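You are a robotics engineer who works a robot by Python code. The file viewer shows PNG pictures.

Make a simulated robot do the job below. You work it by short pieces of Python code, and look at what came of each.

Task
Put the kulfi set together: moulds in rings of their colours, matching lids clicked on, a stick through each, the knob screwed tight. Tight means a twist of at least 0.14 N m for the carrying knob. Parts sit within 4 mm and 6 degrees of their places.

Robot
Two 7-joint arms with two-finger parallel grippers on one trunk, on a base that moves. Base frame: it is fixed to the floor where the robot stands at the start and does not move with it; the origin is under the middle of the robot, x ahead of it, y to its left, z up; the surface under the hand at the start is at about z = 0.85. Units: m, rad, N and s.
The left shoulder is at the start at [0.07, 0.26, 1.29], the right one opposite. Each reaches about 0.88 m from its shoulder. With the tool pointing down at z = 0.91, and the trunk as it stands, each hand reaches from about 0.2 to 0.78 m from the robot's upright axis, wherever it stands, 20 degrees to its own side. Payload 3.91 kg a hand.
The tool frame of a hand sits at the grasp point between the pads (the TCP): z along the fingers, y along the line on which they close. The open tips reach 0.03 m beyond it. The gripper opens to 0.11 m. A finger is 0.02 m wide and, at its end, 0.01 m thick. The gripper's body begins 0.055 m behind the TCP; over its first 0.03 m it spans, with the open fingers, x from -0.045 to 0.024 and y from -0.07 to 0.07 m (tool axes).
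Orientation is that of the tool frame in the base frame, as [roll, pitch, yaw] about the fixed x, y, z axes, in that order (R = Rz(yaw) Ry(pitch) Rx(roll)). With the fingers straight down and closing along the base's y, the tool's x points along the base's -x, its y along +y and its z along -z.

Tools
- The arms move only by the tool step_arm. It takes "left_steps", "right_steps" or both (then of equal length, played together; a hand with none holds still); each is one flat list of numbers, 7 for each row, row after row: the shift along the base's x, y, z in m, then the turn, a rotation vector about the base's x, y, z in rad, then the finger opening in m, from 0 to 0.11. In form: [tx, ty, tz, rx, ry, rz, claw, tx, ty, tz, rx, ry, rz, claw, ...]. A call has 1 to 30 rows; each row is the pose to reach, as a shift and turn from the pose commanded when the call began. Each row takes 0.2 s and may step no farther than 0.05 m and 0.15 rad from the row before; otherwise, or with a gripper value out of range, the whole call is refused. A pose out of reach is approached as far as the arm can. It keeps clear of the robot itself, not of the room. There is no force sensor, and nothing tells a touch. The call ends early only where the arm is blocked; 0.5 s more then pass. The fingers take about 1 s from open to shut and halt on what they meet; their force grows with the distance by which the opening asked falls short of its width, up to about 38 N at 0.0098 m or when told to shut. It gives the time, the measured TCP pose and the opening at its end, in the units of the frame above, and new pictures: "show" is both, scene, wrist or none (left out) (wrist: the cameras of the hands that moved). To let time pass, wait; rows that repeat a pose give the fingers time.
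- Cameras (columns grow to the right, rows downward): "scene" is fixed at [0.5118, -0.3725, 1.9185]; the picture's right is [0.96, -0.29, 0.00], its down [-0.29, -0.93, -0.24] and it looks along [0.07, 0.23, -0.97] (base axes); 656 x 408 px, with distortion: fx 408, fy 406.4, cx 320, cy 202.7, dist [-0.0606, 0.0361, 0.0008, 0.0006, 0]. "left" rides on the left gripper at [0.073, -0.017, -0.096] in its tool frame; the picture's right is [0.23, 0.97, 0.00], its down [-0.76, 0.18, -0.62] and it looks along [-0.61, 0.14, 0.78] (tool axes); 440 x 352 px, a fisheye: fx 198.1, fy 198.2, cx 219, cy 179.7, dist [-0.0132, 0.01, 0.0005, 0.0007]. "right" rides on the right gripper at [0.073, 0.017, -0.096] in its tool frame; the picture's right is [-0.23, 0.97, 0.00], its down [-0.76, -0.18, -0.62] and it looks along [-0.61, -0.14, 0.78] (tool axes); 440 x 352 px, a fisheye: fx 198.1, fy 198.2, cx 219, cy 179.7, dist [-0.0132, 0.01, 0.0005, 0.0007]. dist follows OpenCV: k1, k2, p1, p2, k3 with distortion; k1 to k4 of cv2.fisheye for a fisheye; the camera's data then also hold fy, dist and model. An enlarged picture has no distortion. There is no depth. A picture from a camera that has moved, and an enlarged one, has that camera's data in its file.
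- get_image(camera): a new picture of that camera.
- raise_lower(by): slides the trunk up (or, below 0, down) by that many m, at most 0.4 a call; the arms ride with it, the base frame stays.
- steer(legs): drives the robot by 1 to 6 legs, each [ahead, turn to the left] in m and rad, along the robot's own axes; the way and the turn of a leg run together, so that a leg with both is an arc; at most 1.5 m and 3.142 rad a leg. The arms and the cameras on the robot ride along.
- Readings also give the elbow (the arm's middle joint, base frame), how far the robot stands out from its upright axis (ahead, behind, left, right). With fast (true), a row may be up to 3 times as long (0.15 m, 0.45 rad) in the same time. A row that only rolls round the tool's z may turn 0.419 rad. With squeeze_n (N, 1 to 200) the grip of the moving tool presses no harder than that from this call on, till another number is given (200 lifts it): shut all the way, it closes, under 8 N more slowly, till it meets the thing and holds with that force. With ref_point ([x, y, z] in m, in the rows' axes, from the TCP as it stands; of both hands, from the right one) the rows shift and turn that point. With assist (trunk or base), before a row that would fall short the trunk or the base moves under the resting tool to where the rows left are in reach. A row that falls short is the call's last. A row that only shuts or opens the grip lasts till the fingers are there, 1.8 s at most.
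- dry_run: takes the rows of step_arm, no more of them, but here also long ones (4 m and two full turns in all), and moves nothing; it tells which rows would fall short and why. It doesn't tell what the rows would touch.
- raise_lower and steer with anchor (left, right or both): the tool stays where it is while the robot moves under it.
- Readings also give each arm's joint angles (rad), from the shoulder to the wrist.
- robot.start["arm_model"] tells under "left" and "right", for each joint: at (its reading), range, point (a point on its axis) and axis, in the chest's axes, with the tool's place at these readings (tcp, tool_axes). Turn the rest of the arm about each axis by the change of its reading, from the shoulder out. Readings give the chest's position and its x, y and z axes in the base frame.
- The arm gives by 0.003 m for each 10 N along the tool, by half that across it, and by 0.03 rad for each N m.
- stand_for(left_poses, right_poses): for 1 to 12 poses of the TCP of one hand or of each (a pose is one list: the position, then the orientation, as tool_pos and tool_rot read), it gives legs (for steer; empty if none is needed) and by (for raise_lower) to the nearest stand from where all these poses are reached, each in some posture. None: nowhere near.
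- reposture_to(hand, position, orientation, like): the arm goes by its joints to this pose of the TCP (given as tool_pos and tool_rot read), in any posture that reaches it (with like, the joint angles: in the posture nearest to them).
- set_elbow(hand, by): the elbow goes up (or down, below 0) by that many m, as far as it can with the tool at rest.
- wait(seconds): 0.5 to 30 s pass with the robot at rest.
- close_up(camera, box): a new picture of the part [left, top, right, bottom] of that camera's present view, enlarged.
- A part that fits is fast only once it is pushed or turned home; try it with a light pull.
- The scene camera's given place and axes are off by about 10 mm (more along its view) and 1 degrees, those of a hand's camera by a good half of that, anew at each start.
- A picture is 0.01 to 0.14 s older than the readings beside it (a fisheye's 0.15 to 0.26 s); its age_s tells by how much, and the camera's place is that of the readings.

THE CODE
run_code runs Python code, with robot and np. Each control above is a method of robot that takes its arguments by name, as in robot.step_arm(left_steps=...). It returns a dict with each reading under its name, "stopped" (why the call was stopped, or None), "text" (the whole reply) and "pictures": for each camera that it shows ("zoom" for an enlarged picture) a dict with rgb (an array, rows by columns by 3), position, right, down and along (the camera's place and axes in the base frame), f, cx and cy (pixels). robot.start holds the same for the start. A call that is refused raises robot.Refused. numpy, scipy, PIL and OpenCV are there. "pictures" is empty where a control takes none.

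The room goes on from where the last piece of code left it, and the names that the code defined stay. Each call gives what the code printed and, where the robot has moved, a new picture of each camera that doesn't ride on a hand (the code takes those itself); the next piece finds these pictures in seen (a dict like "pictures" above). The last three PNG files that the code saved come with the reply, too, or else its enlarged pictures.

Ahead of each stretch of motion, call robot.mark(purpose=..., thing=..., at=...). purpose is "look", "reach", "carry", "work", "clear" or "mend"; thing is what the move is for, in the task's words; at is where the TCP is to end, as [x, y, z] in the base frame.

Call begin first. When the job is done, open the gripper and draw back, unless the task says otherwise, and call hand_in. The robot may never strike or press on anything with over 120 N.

Request:
begin()

```text
The code runs in /workdir/runs/start0.
time: 0.0
left_tool_pos: [0.5703, 0.1256, 1.1756]
left_tool_rot: [-3.141, -0.001, -3.141]
left_opening: 0.1099
left_joint angles: [2.016, 0.211, -1.854, 1.417, -1.461, 0.457, 2.74]
left_elbow: [0.4094, 0.3106, 1.4436]
right_tool_pos: [0.5, -0.3445, 1.1888]
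right_tool_rot: [3.141, 0.0, 3.141]
right_opening: 0.1099
right_joint angles: [2.224, 0.752, -2.035, 1.834, -1.459, 0.449, 2.567]
right_elbow: [0.3124, -0.4989, 1.4561]
trunk travel left (down, up): [-0.8, 0.14]
robot x, y, heading: [-0.0007, 0.0044, 0.003]
stands out: [0.622, 0.284, 0.385, 0.578]
chest position: [0.0014, -0.001, 1.291]
chest axes: [[1.0, 0.0, -0.0002], [0.0, 1.0, 0.0001], [0.0002, -0.0001, 1.0]]
at 0 s; pictures: scene
```

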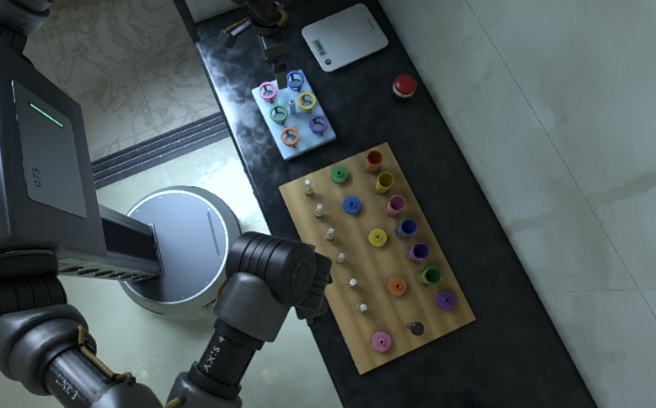

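```python
print(robot.start.keys())
print({k:v for k,v in robot.start.items() if k not in ('pictures','arm_model')})
print(robot.start['arm_model'])
p=robot.start['pictures']['scene']
print({k:v for k,v in p.items() if k!='rgb'})
z=robot.close_up(camera='scene',box=[240,60,350,170])
print(z['text'])
print({k:v for k,v in z['pictures']['zoom'].items() if k!='rgb'}, z['pictures']['zoom']['rgb'].shape)
z2=robot.close_up(camera='scene',box=[270,135,440,275])
z3=robot.close_up(camera='scene',box=[310,235,480,380])
```

```text
dict_keys(['stopped', 'text', 'time', 'left_tool_pos', 'left_tool_rot', 'left_opening', 'left_joint angles', 'left_elbow', 'right_tool_pos', 'right_tool_rot', 'right_opening', 'right_joint angles', 'right_elbow', 'trunk travel left (down, up)', 'robot x, y, heading', 'stands out', 'chest position', 'chest axes', 'pictures', 'arm_model'])
{'stopped': None, 'text': 'time: 0.0\nleft_tool_pos: [0.5703, 0.1256, 1.1756]\nleft_tool_rot: [-3.141, -0.001, -3.141]\nleft_opening: 0.1099\nleft_joint angles: [2.016, 0.211, -1.854, 1.417, -1.461, 0.457, 2.74]\nleft_elbow: [0.4094, 0.3106, 1.4436]\nright_tool_pos: [0.5, -0.3445, 1.1888]\nright_tool_rot: [3.141, 0.0, 3.141]\nright_opening: 0.1099\nright_joint angles: [2.224, 0.752, -2.035, 1.834, -1.459, 0.449, 2.567]\nright_elbow: [0.3124, -0.4989, 1.4561]\ntrunk travel left (down, up): [-0.8, 0.14]\nrobot x, y, heading: [-0.0007, 0.0044, 0.003]\nstands out: [0.622, 0.284, 0.385, 0.578]\nchest position: [0.0014, -0.001, 1.291]\nchest axes: [[1.0, 0.0, -0.0002], [0.0, 1.0, 0.0001], [0.0002, -0.0001, 1.0]]', 'time': 0.0, 'left_tool_pos': [0.5703, 0.1256, 1.1756], 'left_tool_rot': [-3.141, -0.001, -3.141], 'left_opening': 0.1099, 'left_joint angles': [2.016, 0.211, -1.854, 1.417, -1.461, 0.457, 2.74], 'left_elbow': [0.4094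, 0.3106, 1.4436], 'right_tool_pos': [0.5, -0.3445, 1.1888], 'right_tool_rot': [3.141, 0.0, 3.141], 'right_opening': 0.1099, 'right_joint angles': [2.224, 0.752, -2.035, 1.834, -1.459, 0.449, 2.567], 'right_elbow': [0.3124, -0.4989, 1.4561], 'trunk travel left (down, up)': [-0.8, 0.14], 'robot x, y, heading': [-0.0007, 0.0044, 0.003], 'stands out': [0.622, 0.284, 0.385, 0.578], 'chest position': [0.0014, -0.001, 1.291], 'chest axes': [[1.0, 0.0, -0.0002], [0.0, 1.0, 0.0001], [0.0002, -0.0001, 1.0]]}
{'left': {'at': [2.01586, 0.21118, -1.85406, 1.41703, -1.45997, 0.45763, 2.73982], 'range': [[-1.15192, 2.96706], [-0.40143, 2.56563], [-2.56563, 2.56563], [0.03491, 2.51327], [-1.46608, 1.46608], [-2.00713, 2.00713], [-3.00197, 3.00197]], 'point': [[0.0697, 0.1879, 0.0001], [0.0697, 0.2603, 0.0001], [0.1699, 0.2841, 0.0479], [0.413, 0.3105, 0.1543], [0.5393, 0.1135, 0.145], [0.5708, 0.1269, 0.0754], [0.5708, 0.1269, 0.0204]], 'axis': [[0.0, -1.0, 0.0001], [-0.4307, 0.0001, 0.9025], [-0.8824, -0.2096, -0.4211], [0.3607, 0.2732, -0.8918], [-0.8258, -0.351, -0.4415], [-0.3911, 0.9204, -0.0002], [0.0003, 0.0003, 1.0]], 'slides': [False, False, False, False, False, False, False], 'tcp': [0.5707, 0.1268, -0.1146], 'tool_axes': [[-1.0, 0.0, 0.0003], [0.0, 1.0, -0.0003], [-0.0003, -0.0003, -1.0]]}, 'right': {'at': [2.22407, 0.75206, -2.03436, 1.83382, -1.45997, 0.44768, 2.5672], 'range': [[-1.15192, 2.96706], [-0.40143, 2.56563], [-2.56563, 2.56563], [0.03491, 2.51327], [-1.46608, 1.46608], [-2.00713, 2.00713], [-3.00197, 3.00197]], 'point': [[0.0697, -0.1876, 0.0001], [0.0697, -0.26, 0.0001], [0.1356, -0.3375, 0.0505], [0.3127, -0.4982, 0.1686], [0.4708, -0.3258, 0.1589], [0.4989, -0.344, 0.0891], [0.499, -0.344, 0.0341]], 'axis': [[0.0, -1.0, 0.0001], [0.6079, -0.0001, -0.794], [0.5799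, -0.6831, 0.444], [-0.3012, 0.3266, 0.8959], [0.7567, -0.4897, 0.433], [0.5433, 0.8396, 0.0001], [0.0001, 0.0, -1.0]], 'slides': [False, False, False, False, False, False, False], 'tcp': [0.499, -0.344, -0.1009], 'tool_axes': [[-1.0, 0.0, -0.0001], [0.0, 1.0, 0.0], [0.0001, 0.0, -1.0]]}}
{'position': array([ 0.5118, -0.3725,  1.9185]), 'right': array([ 0.9559, -0.2939,  0.    ]), 'down': array([-0.2853, -0.928 , -0.2397]), 'along': array([ 0.0704,  0.2292, -0.9708]), 'f': 408.0, 'cx': 320.0, 'cy': 202.7, 'fy': 406.4, 'dist': array([-0.0606,  0.0361,  0.0008,  0.0006,  0.    ]), 'model': 'radial', 'age_s': 0.065}
3.68 times; it has an f, cx and cy of its own
{'position': array([ 0.5118, -0.3725,  1.9185]), 'right': array([ 0.9559, -0.2939,  0.    ]), 'down': array([-0.2853, -0.928 , -0.2397]), 'along': array([ 0.0704,  0.2292, -0.9708]), 'f': 1501.1, 'cx': 421.0, 'cy': 532.3, 'age_s': 0.065} (412, 656, 3)
at 0 s; pictures: 002_zoom.png, 003_zoom.png, 004_zoom.png
```

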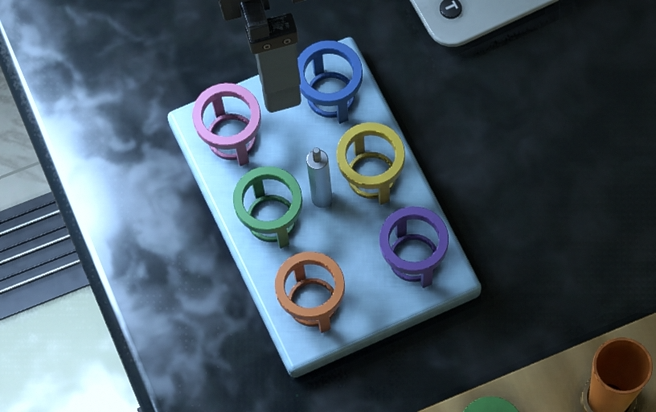

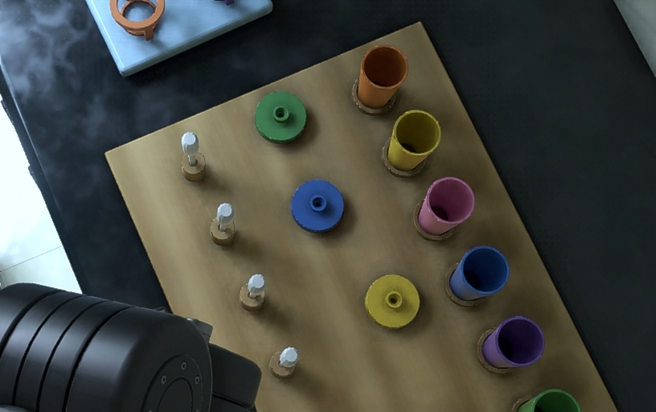

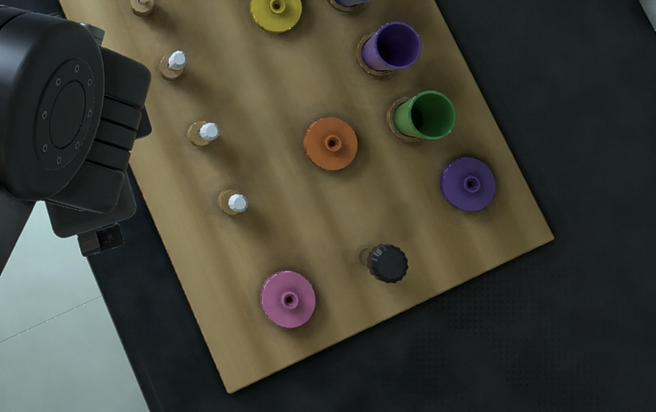

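```python
import pickle, os
from PIL import Image
import cv2
def save(p,name,scale=1):
    im=Image.fromarray(p['rgb'])
    if scale!=1: im=im.resize((int(im.width*scale),int(im.height*scale)),Image.LANCZOS)
    im.save(name)
L0=robot.get_image(camera='left'); R0=robot.get_image(camera='right')
print(L0['text'])
pl0=L0['pictures']['left']; pr0=R0['pictures']['right']
print({k:v for k,v in pl0.items() if k!='rgb'})
print({k:v for k,v in pr0.items() if k!='rgb'})
save(pl0,'l0.png',2); save(pr0,'r0.png',2)
print(os.getcwd(), os.listdir('.'))
```

```text
taken
{'position': array([0.4999, 0.1106, 1.2718]), 'right': array([-0.2259,  0.9741, -0.0011]), 'down': array([0.7623, 0.1774, 0.6224]), 'along': array([ 0.6066,  0.1397, -0.7827]), 'f': 198.1, 'cx': 219.0, 'cy': 179.7, 'fy': 198.2, 'dist': array([-0.0132,  0.01  ,  0.0005,  0.0007]), 'model': 'fisheye', 'age_s': 0.178}
{'position': array([ 0.428 , -0.3271,  1.2839]), 'right': array([2.271e-01, 9.738e-01, 1.000e-04]), 'down': array([ 0.762 , -0.1777,  0.6228]), 'along': array([ 0.6065, -0.1413, -0.7824]), 'f': 198.1, 'cx': 219.0, 'cy': 179.7, 'fy': 198.2, 'dist': array([-0.0132,  0.01  ,  0.0005,  0.0007]), 'model': 'fisheye', 'age_s': 0.19}
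/workdir/runs/start0 ['now.json', '.link', '.new', '.mark', '.shown', 'l0.png', 'printed.txt', 'pics', 'r0.png']
at 0 s; pictures: l0.png, r0.png
```

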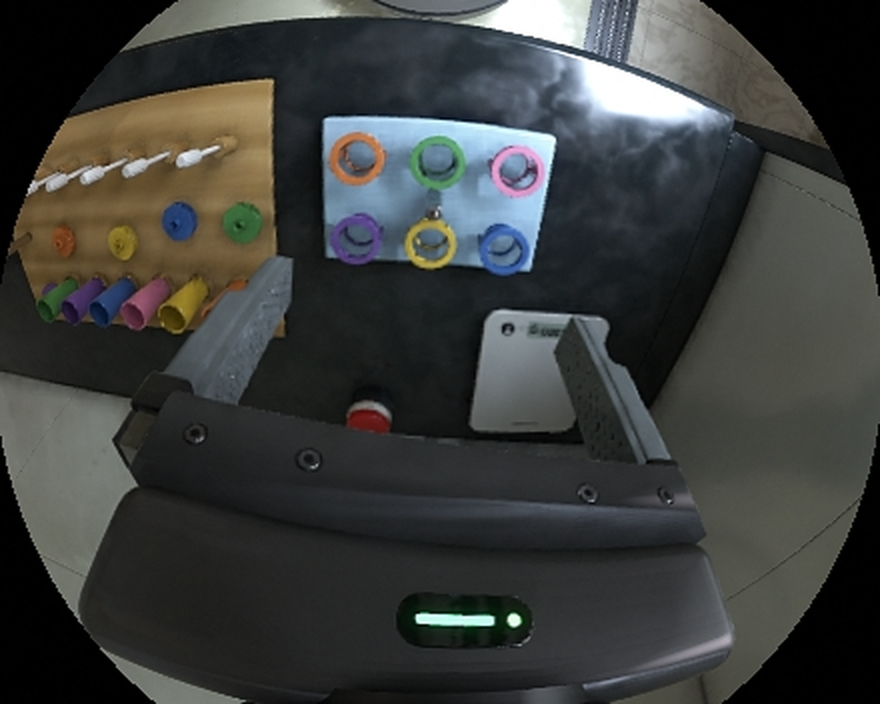

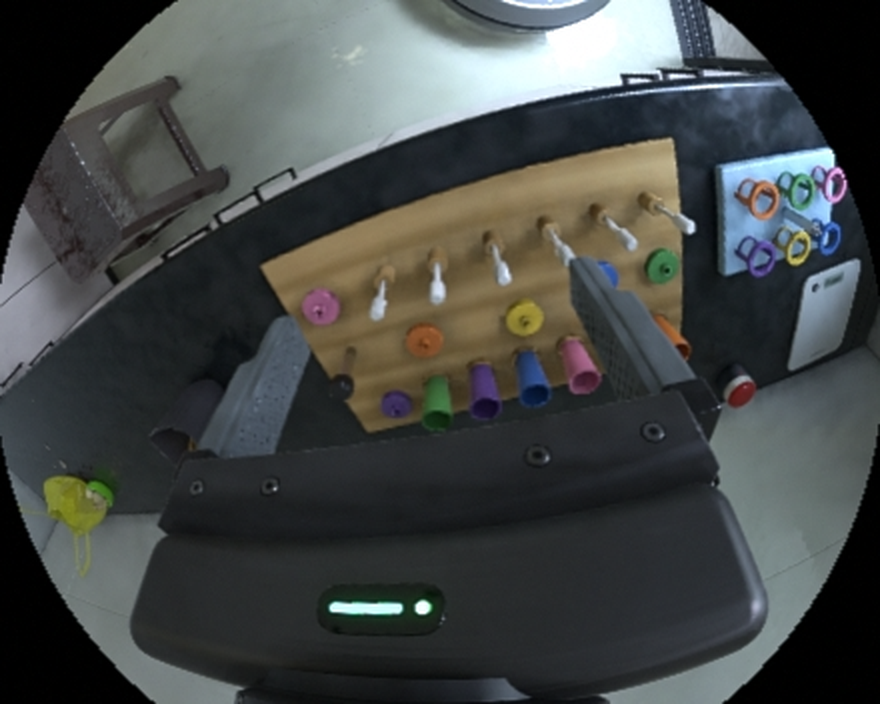

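```python
def zoom(cam,box,name=None):
    r=robot.close_up(camera=cam,box=[int(b) for b in box])
    p=r['pictures']['zoom']
    if name: save(p,name)
    return p
zl1=zoom('left',[155,50,285,145],'a.png')
zl2=zoom('left',[10,55,145,175],'b.png')
zr1=zoom('right',[145,120,255,220],'c.png')
for p in (zl1,zl2,zr1): print({k:v for k,v in p.items() if k!='rgb'},p['rgb'].shape)
```

```text
{'position': array([0.4999, 0.1106, 1.2718]), 'right': array([-0.2259,  0.9741, -0.0011]), 'down': array([0.7623, 0.1774, 0.6224]), 'along': array([ 0.6066,  0.1397, -0.7827]), 'f': 543.2, 'cx': 216.1, 'cy': 487.6, 'age_s': 0.178} (440, 440, 3)
{'position': array([0.4999, 0.1106, 1.2718]), 'right': array([-0.2259,  0.9741, -0.0011]), 'down': array([0.7623, 0.1774, 0.6224]), 'along': array([ 0.6066,  0.1397, -0.7827]), 'f': 207.6, 'cx': 445.0, 'cy': 445.0, 'age_s': 0.178} (440, 440, 3)
{'position': array([ 0.428 , -0.3271,  1.2839]), 'right': array([2.271e-01, 9.738e-01, 1.000e-04]), 'down': array([ 0.762 , -0.1777,  0.6228]), 'along': array([ 0.6065, -0.1413, -0.7824]), 'f': 738.7, 'cx': 299.8, 'cy': 260.6, 'age_s': 0.19} (440, 440, 3)
at 0 s; pictures: a.png, b.png, c.png
```

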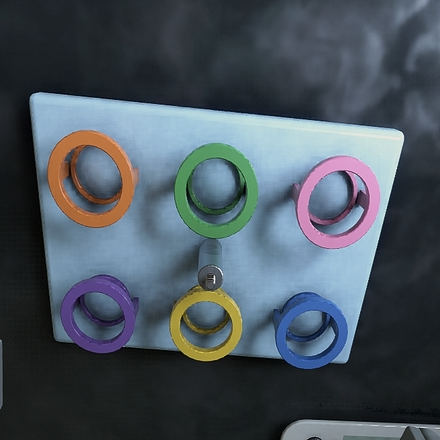

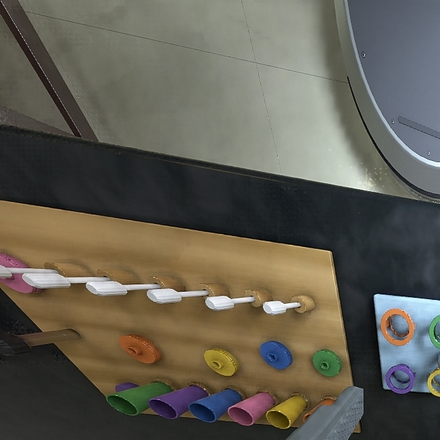

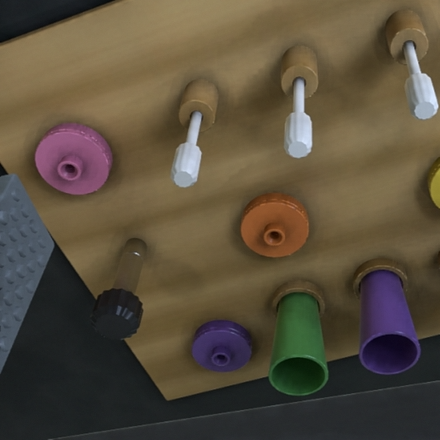

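```python
z1=zoom('right',[155,165,190,205]); save(z1,'a.png',2)
z2=zoom('right',[190,150,235,200]); save(z2,'b.png',2)
z3=zoom('right',[345,70,425,150]); save(z3,'c.png',2)
for p in (z1,z2,z3): print({k:v for k,v in p.items() if k in('f','cx','cy')},p['rgb'].shape)
```

```text
{'f': 1641.4, 'cx': 618.0, 'cy': 173.7} (440, 440, 3)
{'f': 1641.4, 'cx': 274.6, 'cy': 260.1} (440, 440, 3)
{'f': 223.6, 'cx': -39.6, 'cy': 479.3} (440, 440, 3)
at 0 s; pictures: a.png, b.png, c.png
```

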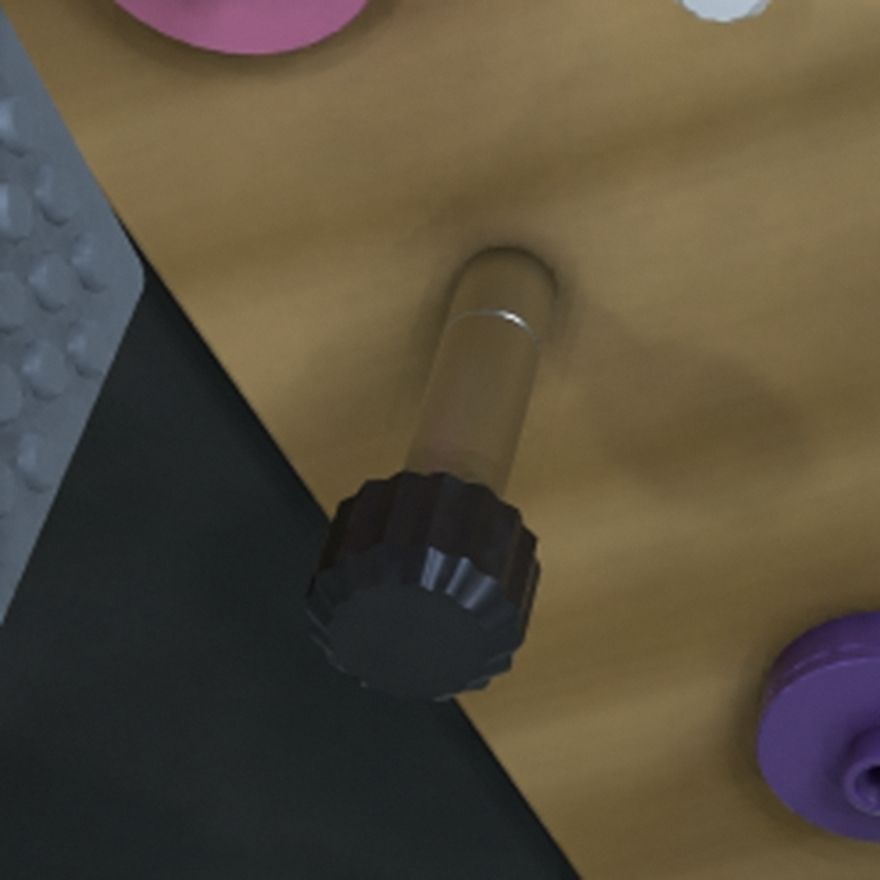

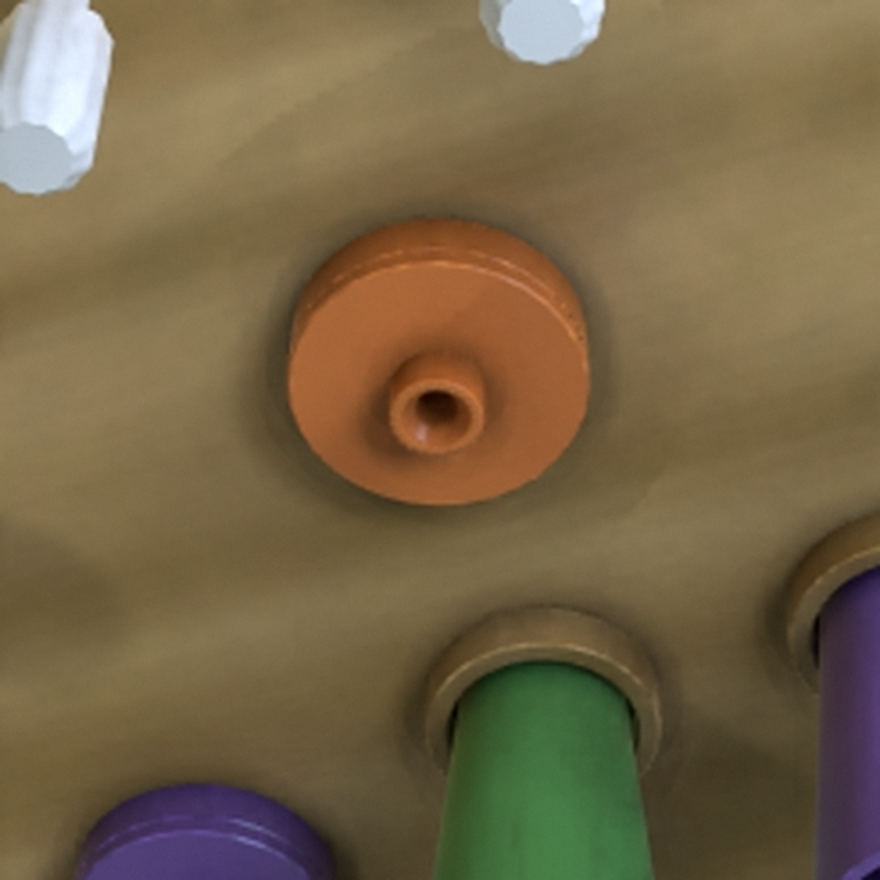

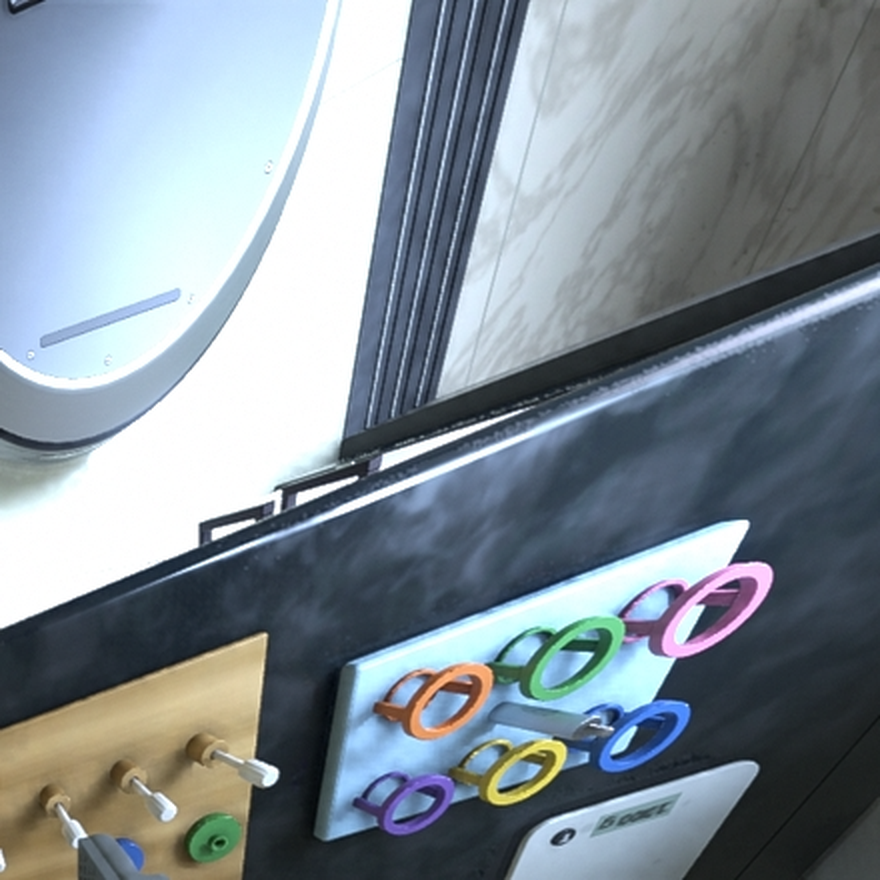

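```python
from scipy.spatial.transform import Rotation as Rot
from scipy.optimize import least_squares
np.set_printoptions(precision=4,suppress=True,linewidth=150)
def camR(p): return np.array([p['right'],p['down'],p['along']]).T
def proj(p,X):
    X=np.atleast_2d(X); c=(X-p['position'])@camR(p)
    fy=p.get('fy',p['f'])
    m=p.get('model')
    if m=='fisheye':
        r=np.hypot(c[:,0],c[:,1]); th=np.arctan2(r,c[:,2]); k=p['dist']
        td=th*(1+k[0]*th**2+k[1]*th**4+k[2]*th**6+k[3]*th**8)
        x=c[:,0]/r*td; y=c[:,1]/r*td
    else:
        x=c[:,0]/c[:,2]; y=c[:,1]/c[:,2]
        if m=='radial':
            k1,k2,p1,p2,k3=p['dist']; r2=x*x+y*y; s=1+k1*r2+k2*r2*r2+k3*r2**3
            x,y=x*s+2*p1*x*y+p2*(r2+2*x*x), y*s+p1*(r2+2*y*y)+2*p2*x*y
    return np.c_[p['f']*x+p['cx'],fy*y+p['cy']]
def ray(p,uv):
    fy=p.get('fy',p['f']); m=p.get('model')
    K=np.array([[p['f'],0,p['cx']],[0,fy,p['cy']],[0,0,1.]])
    uv=np.array(uv,float).reshape(1,1,2)
    if m=='fisheye': xy=cv2.fisheye.undistortPoints(uv,K,np.array(p['dist'],float))[0,0]
    elif m=='radial': xy=cv2.undistortPoints(uv,K,np.array(p['dist'],float))[0,0]
    else: xy=np.array([(uv[0,0,0]-p['cx'])/p['f'],(uv[0,0,1]-p['cy'])/fy])
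    d=camR(p)@np.r_[xy,1]; return d/np.linalg.norm(d)
def onz(p,uv,z):
    d=ray(p,uv); return p['position']+d*(z-p['position'][2])/d[2]
def tri(obs):
    A=np.zeros((3,3));b=np.zeros(3)
    for p,uv in obs:
        d=ray(p,uv);M=np.eye(3)-np.outer(d,d);A+=M;b+=M@p['position']
    X=np.linalg.solve(A,b)
    res=[np.linalg.norm(np.cross(X-p['position'],ray(p,uv))) for p,uv in obs]
    return X,np.array(res)
s1=z['pictures']['zoom']; s2=z2 if False else None
S1=zoom('scene',[240,60,350,170]); S2=zoom('scene',[270,135,440,275]); S3=zoom('scene',[310,235,480,380])
sr=dict(pink=(227,114),blue=(330,71),green=(267,198),yellow=(371,153),orange=(310,284),purple=(414,238),stud=(316,151))
lr=dict(orange=(92,178),green=(216,190),pink=(338,201),purple=(97,317),yellow=(206,325),blue=(312,333),stud=(210,280))
rr=dict(orange=(225,350),green=(287,329),pink=(359,304),purple=(209,402),yellow=(262,386),blue=(323,368),stud=(305,365))
for k in sr:
    print(k,*tri([(S1,sr[k]),(zl1,lr[k])]),*tri([(z3,rr[k]),(zl1,lr[k])]))
for k,a,b in [('pinklid',(289,300),(69,169)),('orangelid',(333,143),(274,236)),('purplelid',(471,184),(220,358)),('knob',(389,264),(115,322)),('greenm',(432,114),(298,376)),('purplem',(398,45),(389,354)),('st6',(238,203),(184,179)),('st5',(209,131),(298,149)),('st4',(177,59),(425,111)),('corner',(554,238),(165,400))]:
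    print(k,*tri([(S3,a),(zr1,b)]))
```

```text
pink [0.5411 0.1835 0.9637] [0.0015 0.0015] [0.5526 0.1995 0.8981] [0.0011 0.0011]
blue [0.618  0.1989 0.9525] [0.0021 0.0021] [0.6373 0.2123 0.8977] [0.0011 0.0011]
green [0.5522 0.1222 0.9463] [0.0025 0.0025] [0.5642 0.1246 0.8966] [0.0012 0.0012]
yellow [0.6298 0.134  0.944 ] [0.0005 0.0005] [0.649  0.1371 0.8956] [0.0005 0.0005]
orange [0.5638 0.0555 0.9347] [0.0025 0.0025] [0.5743 0.0499 0.8972] [0.0007 0.0007]
purple [0.6418 0.066  0.9373] [0.0006 0.0006] [0.6589 0.0611 0.8978] [0.0003 0.0003]
stud [0.5903 0.1279 0.9809] [0.0002 0.0002] [0.6056 0.1305 0.9365] [0.0012 0.0012]
pinklid [ 0.6206 -0.5051  0.915 ] [0.005 0.005]
orangelid [ 0.7017 -0.3988  0.9051] [0.0089 0.0089]
purplelid [ 0.8056 -0.4671  0.9004] [0.0088 0.0088]
knob [ 0.7016 -0.4982  0.9619] [0.0061 0.0061]
greenm [ 0.7802 -0.4006  0.9542] [0.0095 0.0095]
purplem [ 0.7751 -0.3388  0.9518] [0.0103 0.0103]
st6 [ 0.5975 -0.4158  0.9928] [0.006 0.006]
st5 [ 0.5935 -0.3583  0.9933] [0.008 0.008]
st4 [ 0.589  -0.2977  0.9877] [0.0099 0.0099]
corner [ 0.8641 -0.5337  0.8791] [0.0092 0.0092]
at 0 s; pictures: 013_zoom.png, 014_zoom.png, 015_zoom.png
```

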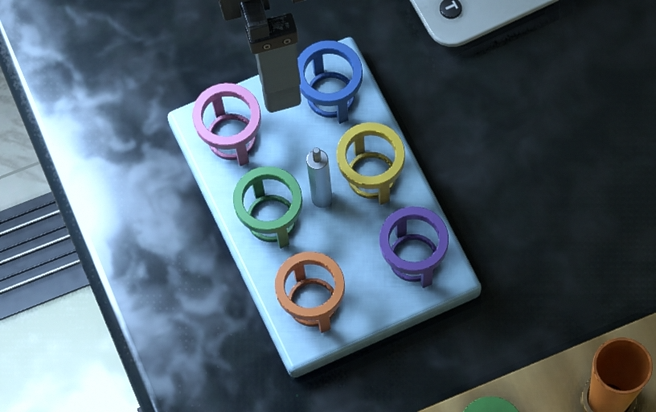

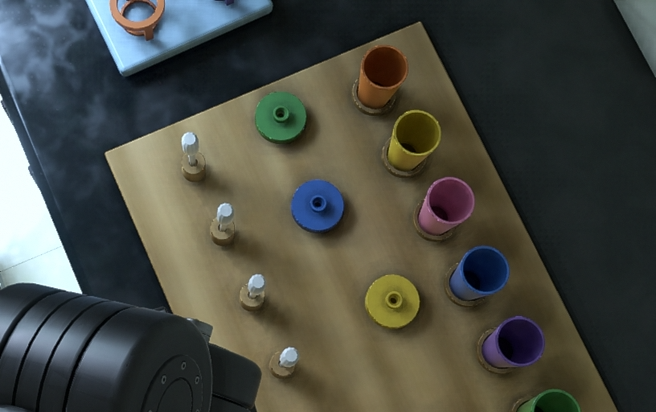

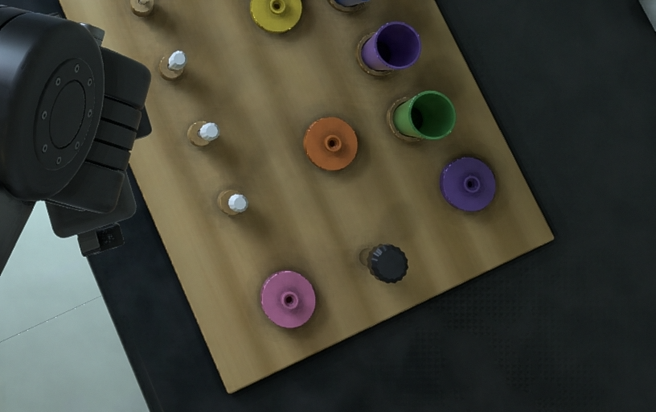

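```python
def h(u,v): return (u/2-0.25,v/2-0.25)
obs=[]
for k in sr:
    obs+= [('scene',S1,'ring_'+k,sr[k]),('left',zl1,'ring_'+k,lr[k]),('right',z3,'ring_'+k,rr[k])]
for k,uv in dict(lid_green=(282,114),lid_blue=(318,203),lid_yellow=(394,299),m_orange=(383,66),m_yellow=(416,132),m_pink=(450,200),m_blue=(485,269),m_purple=(520,341),st1=(190,139),st2=(225,211),st3=(257,282),st4=(290,355),c1=(105,152),c2=(420,22)).items(): obs.append(('scene',S2,k,uv))
for k,uv in dict(lid_pink=(289,300),lid_orange=(333,143),lid_purple=(471,184),knob=(389,264),m_green=(432,114),st6=(238,203),st5=(209,131),c3=(554,238),c4=(228,393)).items(): obs.append(('scene',S3,k,uv))
for k,uv in dict(lid_pink=(69,169),lid_orange=(274,236),lid_purple=(220,358),knob=(115,322),m_green=(298,376),m_purple=(389,354),st6=(184,179),st5=(298,149),st4=(425,111),c3=(165,400)).items(): obs.append(('right',zr1,k,uv))
for k,uv in dict(lid_yellow=(524,322),lid_green=(667,270),st2=(632,245),st1=(690,228),m_blue=(537,396),m_pink=(588,382),c4=(261,265),c1=(672,139)).items(): obs.append(('right',pr0,k,h(*uv)))
for k,uv in dict(lid_green=(241,227),lid_blue=(178,226),lid_yellow=(120,246),lid_orange=(62,243),c1=(273,80),m_yellow=(173,319),m_pink=(134,317),m_blue=(101,314),m_purple=(72,313),m_green=(46,311)).items(): obs.append(('left',pl0,k,h(*uv)))
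def corr(p,c):
    q=dict(p); R=camR(p); R2=R@Rot.from_rotvec(c[3:6]).as_matrix()
    q['position']=p['position']+R@c[:3]; q['right'],q['down'],q['along']=R2.T
    return q
names=sorted({o[2] for o in obs})
X0={}
for n in names:
    oo=[(o[1],o[3]) for o in obs if o[2]==n]
    X0[n]=tri(oo)[0] if len(oo)>1 else onz(oo[0][0],oo[0][1],0.93)
cams=['scene','left','right']
def grp(n):
    if n=='ring_stud' or n=='knob': return n
    return n.split('_')[0] if '_' in n else n[:-1]
groups=sorted({grp(n) for n in names})
def unpack(x):
    C={c:x[6*i:6*i+6] for i,c in enumerate(cams)}
    Z=dict(zip(groups,x[18:18+len(groups)]))
    P={n:np.r_[x[18+len(groups)+2*i:18+len(groups)+2*i+2],Z[grp(n)]] for i,n in enumerate(names)}
    return C,P
def res(x):
    C,P=unpack(x); r=[]
    for c,p,n,uv in obs: r+=list((proj(corr(p,C[c]),P[n])[0]-uv)/(1.5 if p.get('model') is None else 0.8))
    r+=list(C['scene']/[.01,.01,.015,.017,.017,.017])
    for c in('left','right'): r+=list(C[c]/[.004,.004,.005,.01,.01,.01])
    return np.array(r)
x0=np.r_[np.zeros(18),[np.mean([X0[n][2] for n in names if grp(n)==g]) for g in groups],np.concatenate([X0[n][:2] for n in names])]
s=least_squares(res,x0,loss='soft_l1'); C,P=unpack(s.x)
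print(C); print(np.abs(s.fun).max(), np.std(s.fun))
for n in names: print(n,P[n])
```

```text
{'scene': array([ 0.0041,  0.0012, -0.0069, -0.0128,  0.0097, -0.0036]), 'left': array([-0.001 ,  0.0001,  0.0011,  0.0056,  0.0007,  0.0025]), 'right': array([ 0.001 , -0.0011, -0.0017,  0.0001,  0.0041, -0.0013])}
1.2960863937799871 0.37226719995381097
c1 [ 0.5048 -0.0635  0.8488]
c2 [ 0.8304 -0.0261  0.8488]
c3 [ 0.892  -0.5528  0.8488]
c4 [ 0.5642 -0.5895  0.8488]
knob [ 0.7224 -0.5165  0.9323]
lid_blue [ 0.6779 -0.1716  0.8692]
lid_green [ 0.6716 -0.0809  0.8692]
lid_orange [ 0.7228 -0.4111  0.8692]
lid_pink [ 0.64   -0.5284  0.8692]
lid_purple [ 0.8311 -0.4827  0.8692]
lid_yellow [ 0.7149 -0.2766  0.8692]
m_blue [ 0.7852 -0.2799  0.9323]
m_green [ 0.8001 -0.4115  0.9323]
m_orange [ 0.761  -0.0829  0.9323]
m_pink [ 0.7773 -0.2142  0.9323]
m_purple [ 0.7927 -0.3464  0.9323]
m_yellow [ 0.7693 -0.1489  0.9323]
ring_blue [0.6331 0.2101 0.9023]
ring_green [0.5606 0.1236 0.9023]
ring_orange [0.5713 0.0499 0.9023]
ring_pink [0.5497 0.1979 0.9023]
ring_purple [0.6548 0.0616 0.9023]
ring_stud [0.6017 0.1296 0.941 ]
ring_yellow [0.644  0.1359 0.9023]
st1 [ 0.5768 -0.1051  0.9568]
st2 [ 0.5871 -0.1731  0.9568]
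st3 [ 0.5951 -0.2379  0.9568]
st4 [ 0.6033 -0.3028  0.9568]
st5 [ 0.6099 -0.368   0.9568]
st6 [ 0.6141 -0.4301  0.9568]
at 0 s; pictures: none, as the robot has not moved
```

```python
base={'scene':robot.start['pictures']['scene'],'left':pl0,'right':pr0}
def zat(cam,X,half=20,bp=None,name=None,scale=2):
    bp=bp or base[cam]
    u,v=proj(corr(bp,C[cam]),X)[0]
    H,W=bp['rgb'].shape[:2]
    box=[max(0,round(u-half)),max(0,round(v-half)),min(W,round(u+half)),min(H,round(v+half))]
    p=zoom(cam,box)
    if name: save(p,name,scale)
    return p
q1=zat('left',P['ring_stud']+[0.02,0,-0.03],25,name='a.png')
q2=zat('scene',P['ring_stud']+[0.0,0,-0.03],25,name='b.png',scale=1.5)
q3=zat('right',P['st5']+[0,0,-0.04],22,name='c.png')
for p in (q1,q2,q3): print({k:v for k,v in p.items() if k in('f','cx','cy')},p['rgb'].shape)
```

```text
{'f': 1515.7, 'cx': 253.5, 'cy': 763.9} (440, 440, 3)
{'f': 3296.5, 'cx': 555.9, 'cy': 1002.2} (412, 656, 3)
{'f': 1641.4, 'cx': 229.0, 'cy': 559.0} (440, 440, 3)
at 0 s; pictures: a.png, b.png, c.png
```

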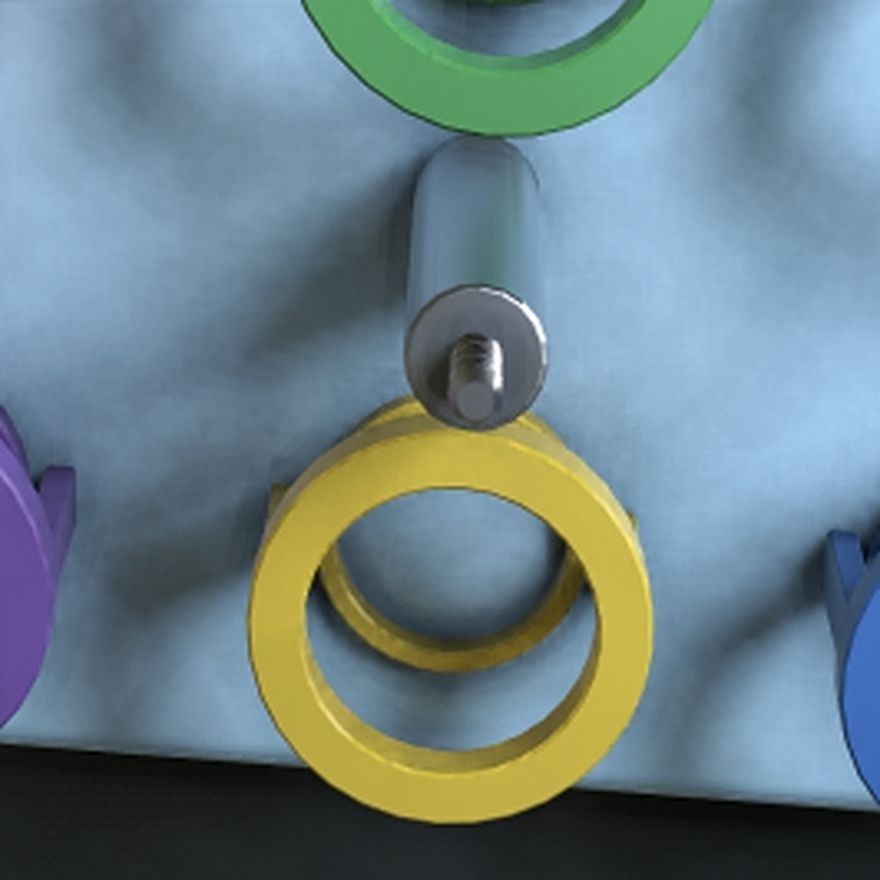

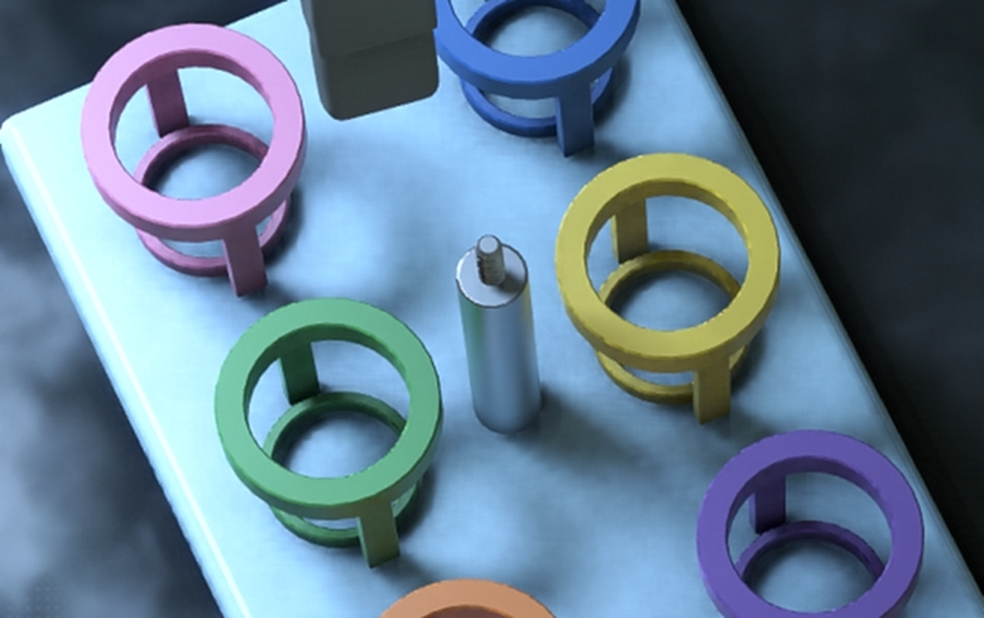

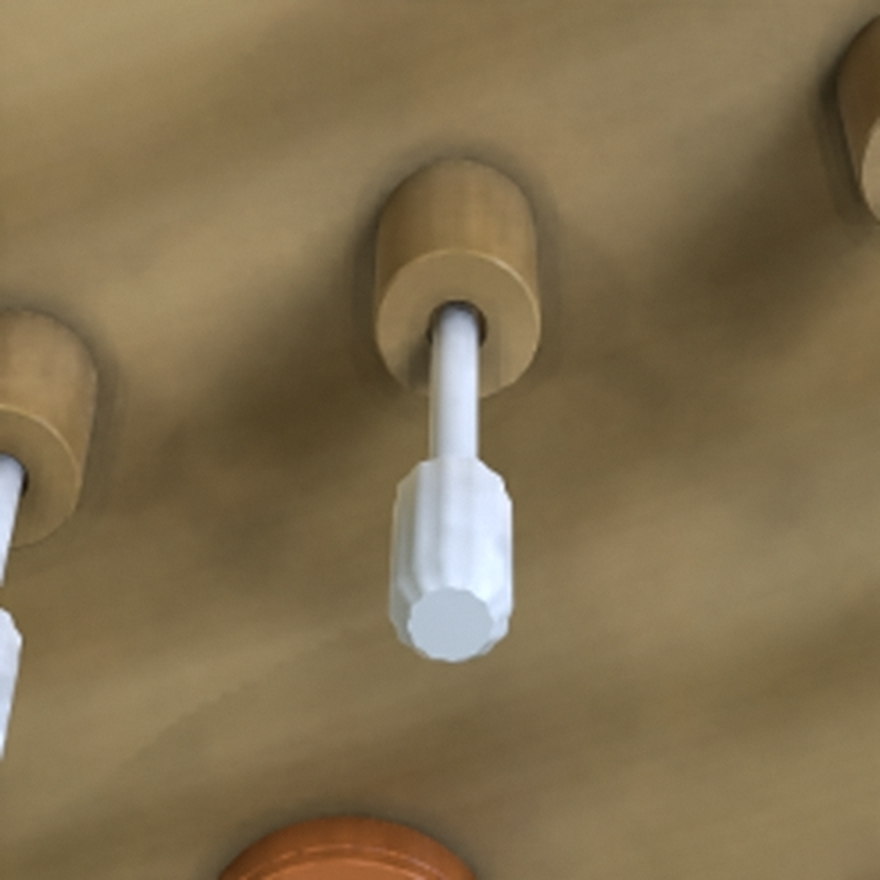

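```python
from scipy import ndimage as ndi
def ortho(p,X,half,res=0.0001):
    n=int(half/res); g=np.arange(-n,n+1)*res
    # rows: -x (up = +x), cols: -y (left=+y)
    xx,yy=np.meshgrid(X[0]-g,X[1]-g,indexing='ij')
    uv=proj(p,np.c_[xx.ravel(),yy.ravel(),np.full(xx.size,X[2])]).astype(np.float32)
    return cv2.remap(p['rgb'],uv[:,0].reshape(xx.shape),uv[:,1].reshape(xx.shape),cv2.INTER_CUBIC)
def sample(img,uv):
    return np.stack([ndi.map_coordinates(img[...,c],[uv[...,1],uv[...,0]],order=1,mode='nearest') for c in range(img.shape[2])],-1)
def fitcirc(p,X,r,search=0.003,dr=0.0008,arc=None,N=72,fixr=False):
    """horizontal circle at height X[2]; returns centre, r, rms, inlier fraction, points"""
    img=cv2.GaussianBlur(np.sqrt(p['rgb'].astype(np.float32)),(0,0),0.8)
    a=np.linspace(0,2*np.pi,N,endpoint=False) if arc is None else np.linspace(arc[0],arc[1],N)
    e=np.c_[np.cos(a),np.sin(a),0*a]
    pix=np.linalg.norm(X-p['position'])/p['f']
    def grad(c,rs):
        pts=c[None,None,:]+rs[None,:,None]*e[:,None,:]
        o=sample(img,proj(p,(pts+e[:,None,:]*pix*0.7).reshape(-1,3)))-sample(img,proj(p,(pts-e[:,None,:]*pix*0.7).reshape(-1,3)))
        return np.linalg.norm(o,axis=-1).reshape(len(a),len(rs))
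    X=np.array(X,float)
    st=max(pix*0.5,0.00005)
    rs=np.arange(max(r-search*1.5-dr,0.0003),r+search*1.5+dr,st); G=np.sqrt(grad(X,rs))
    g=np.arange(-search,search+1e-9,st*2); best=(-1,)
    DX,DY=np.meshgrid(g,g,indexing='ij'); DX=DX.ravel();DY=DY.ravel()
    b=DX[:,None]*e[None,:,0]+DY[:,None]*e[None,:,1]; d2=(DX**2+DY**2)[:,None]
    for rr_ in ([r] if fixr else np.arange(r-dr,r+dr+1e-9,st*2)):
        R=b+np.sqrt(np.maximum(b*b-d2+rr_**2,0)); idx=np.clip(np.round((R-rs[0])/st).astype(int),0,len(rs)-1)
        sc=G[np.arange(len(a))[None,:],idx].mean(1); i=sc.argmax()
        if sc[i]>best[0]: best=(sc[i],DX[i],DY[i],rr_)
    c=X+[best[1],best[2],0]; rr_=best[3]
    for it in range(2):
        rs=rr_+np.linspace(-2.0*pix,2.0*pix,33); G=grad(c,rs); j=G.argmax(1); w=G.max(1)
        ok=(j>0)&(j<32)&(w>0.2*np.median(w)); pts=c+rs[j][:,None]*e
        f=lambda x:(np.hypot(pts[ok,0]-x[0],pts[ok,1]-x[1])-(r if fixr else x[2]))/pix
        s=least_squares(f,[c[0],c[1],rr_],loss='cauchy',f_scale=0.4,x_scale=1e-3); c=np.r_[s.x[:2],X[2]]; rr_=r if fixr else s.x[2]
    return dict(c=c,r=rr_,rms=np.median(np.abs(s.fun)),inl=(np.abs(s.fun)<0.8).sum()/len(a),pts=pts[ok])
def circ3(c,r,N=60):
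    a=np.linspace(0,2*np.pi,N,endpoint=False); return np.asarray(c)+r*np.c_[np.cos(a),np.sin(a),0*a]
def draw(p,items,scale=2):
    im=cv2.resize(p['rgb'],None,fx=scale,fy=scale,interpolation=cv2.INTER_CUBIC)
    for pts,col in items:
        for u,v in (proj(p,pts)+0.5)*scale-0.5:
            if abs(u)<1e4 and abs(v)<1e4: cv2.circle(im,(int(round(u)),int(round(v))),1,col,-1)
    return im
def mosaic(ims,cols,name,size=300):
    ims=[cv2.resize(i,(size,size),interpolation=cv2.INTER_AREA) for i in ims]
    while len(ims)%cols: ims.append(np.zeros_like(ims[0]))
    Image.fromarray(np.vstack([np.hstack(ims[i:i+cols]) for i in range(0,len(ims),cols)])).save(name)
cols6=['orange','yellow','pink','blue','purple','green']
ZP={}
for cam in cams:
    for n in names:
        if n[0]=='c': continue
        ZP[cam,n]=zat(cam,P[n],20 if cam!='scene' else 22)
ims=[]
for cam in cams:
    ims=[ortho(corr(ZP[cam,n],C[cam]),P[n],0.03,0.0002) for n in names if n[0]!='c']
    mosaic(ims,7,cam+'.png',200)
print([n for n in names if n[0]!='c'])
```

```text
['knob', 'lid_blue', 'lid_green', 'lid_orange', 'lid_pink', 'lid_purple', 'lid_yellow', 'm_blue', 'm_green', 'm_orange', 'm_pink', 'm_purple', 'm_yellow', 'ring_blue', 'ring_green', 'ring_orange', 'ring_pink', 'ring_purple', 'ring_stud', 'ring_yellow', 'st1', 'st2', 'st3', 'st4', 'st5', 'st6']
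at 0 s; pictures: scene.png, left.png, right.png
```

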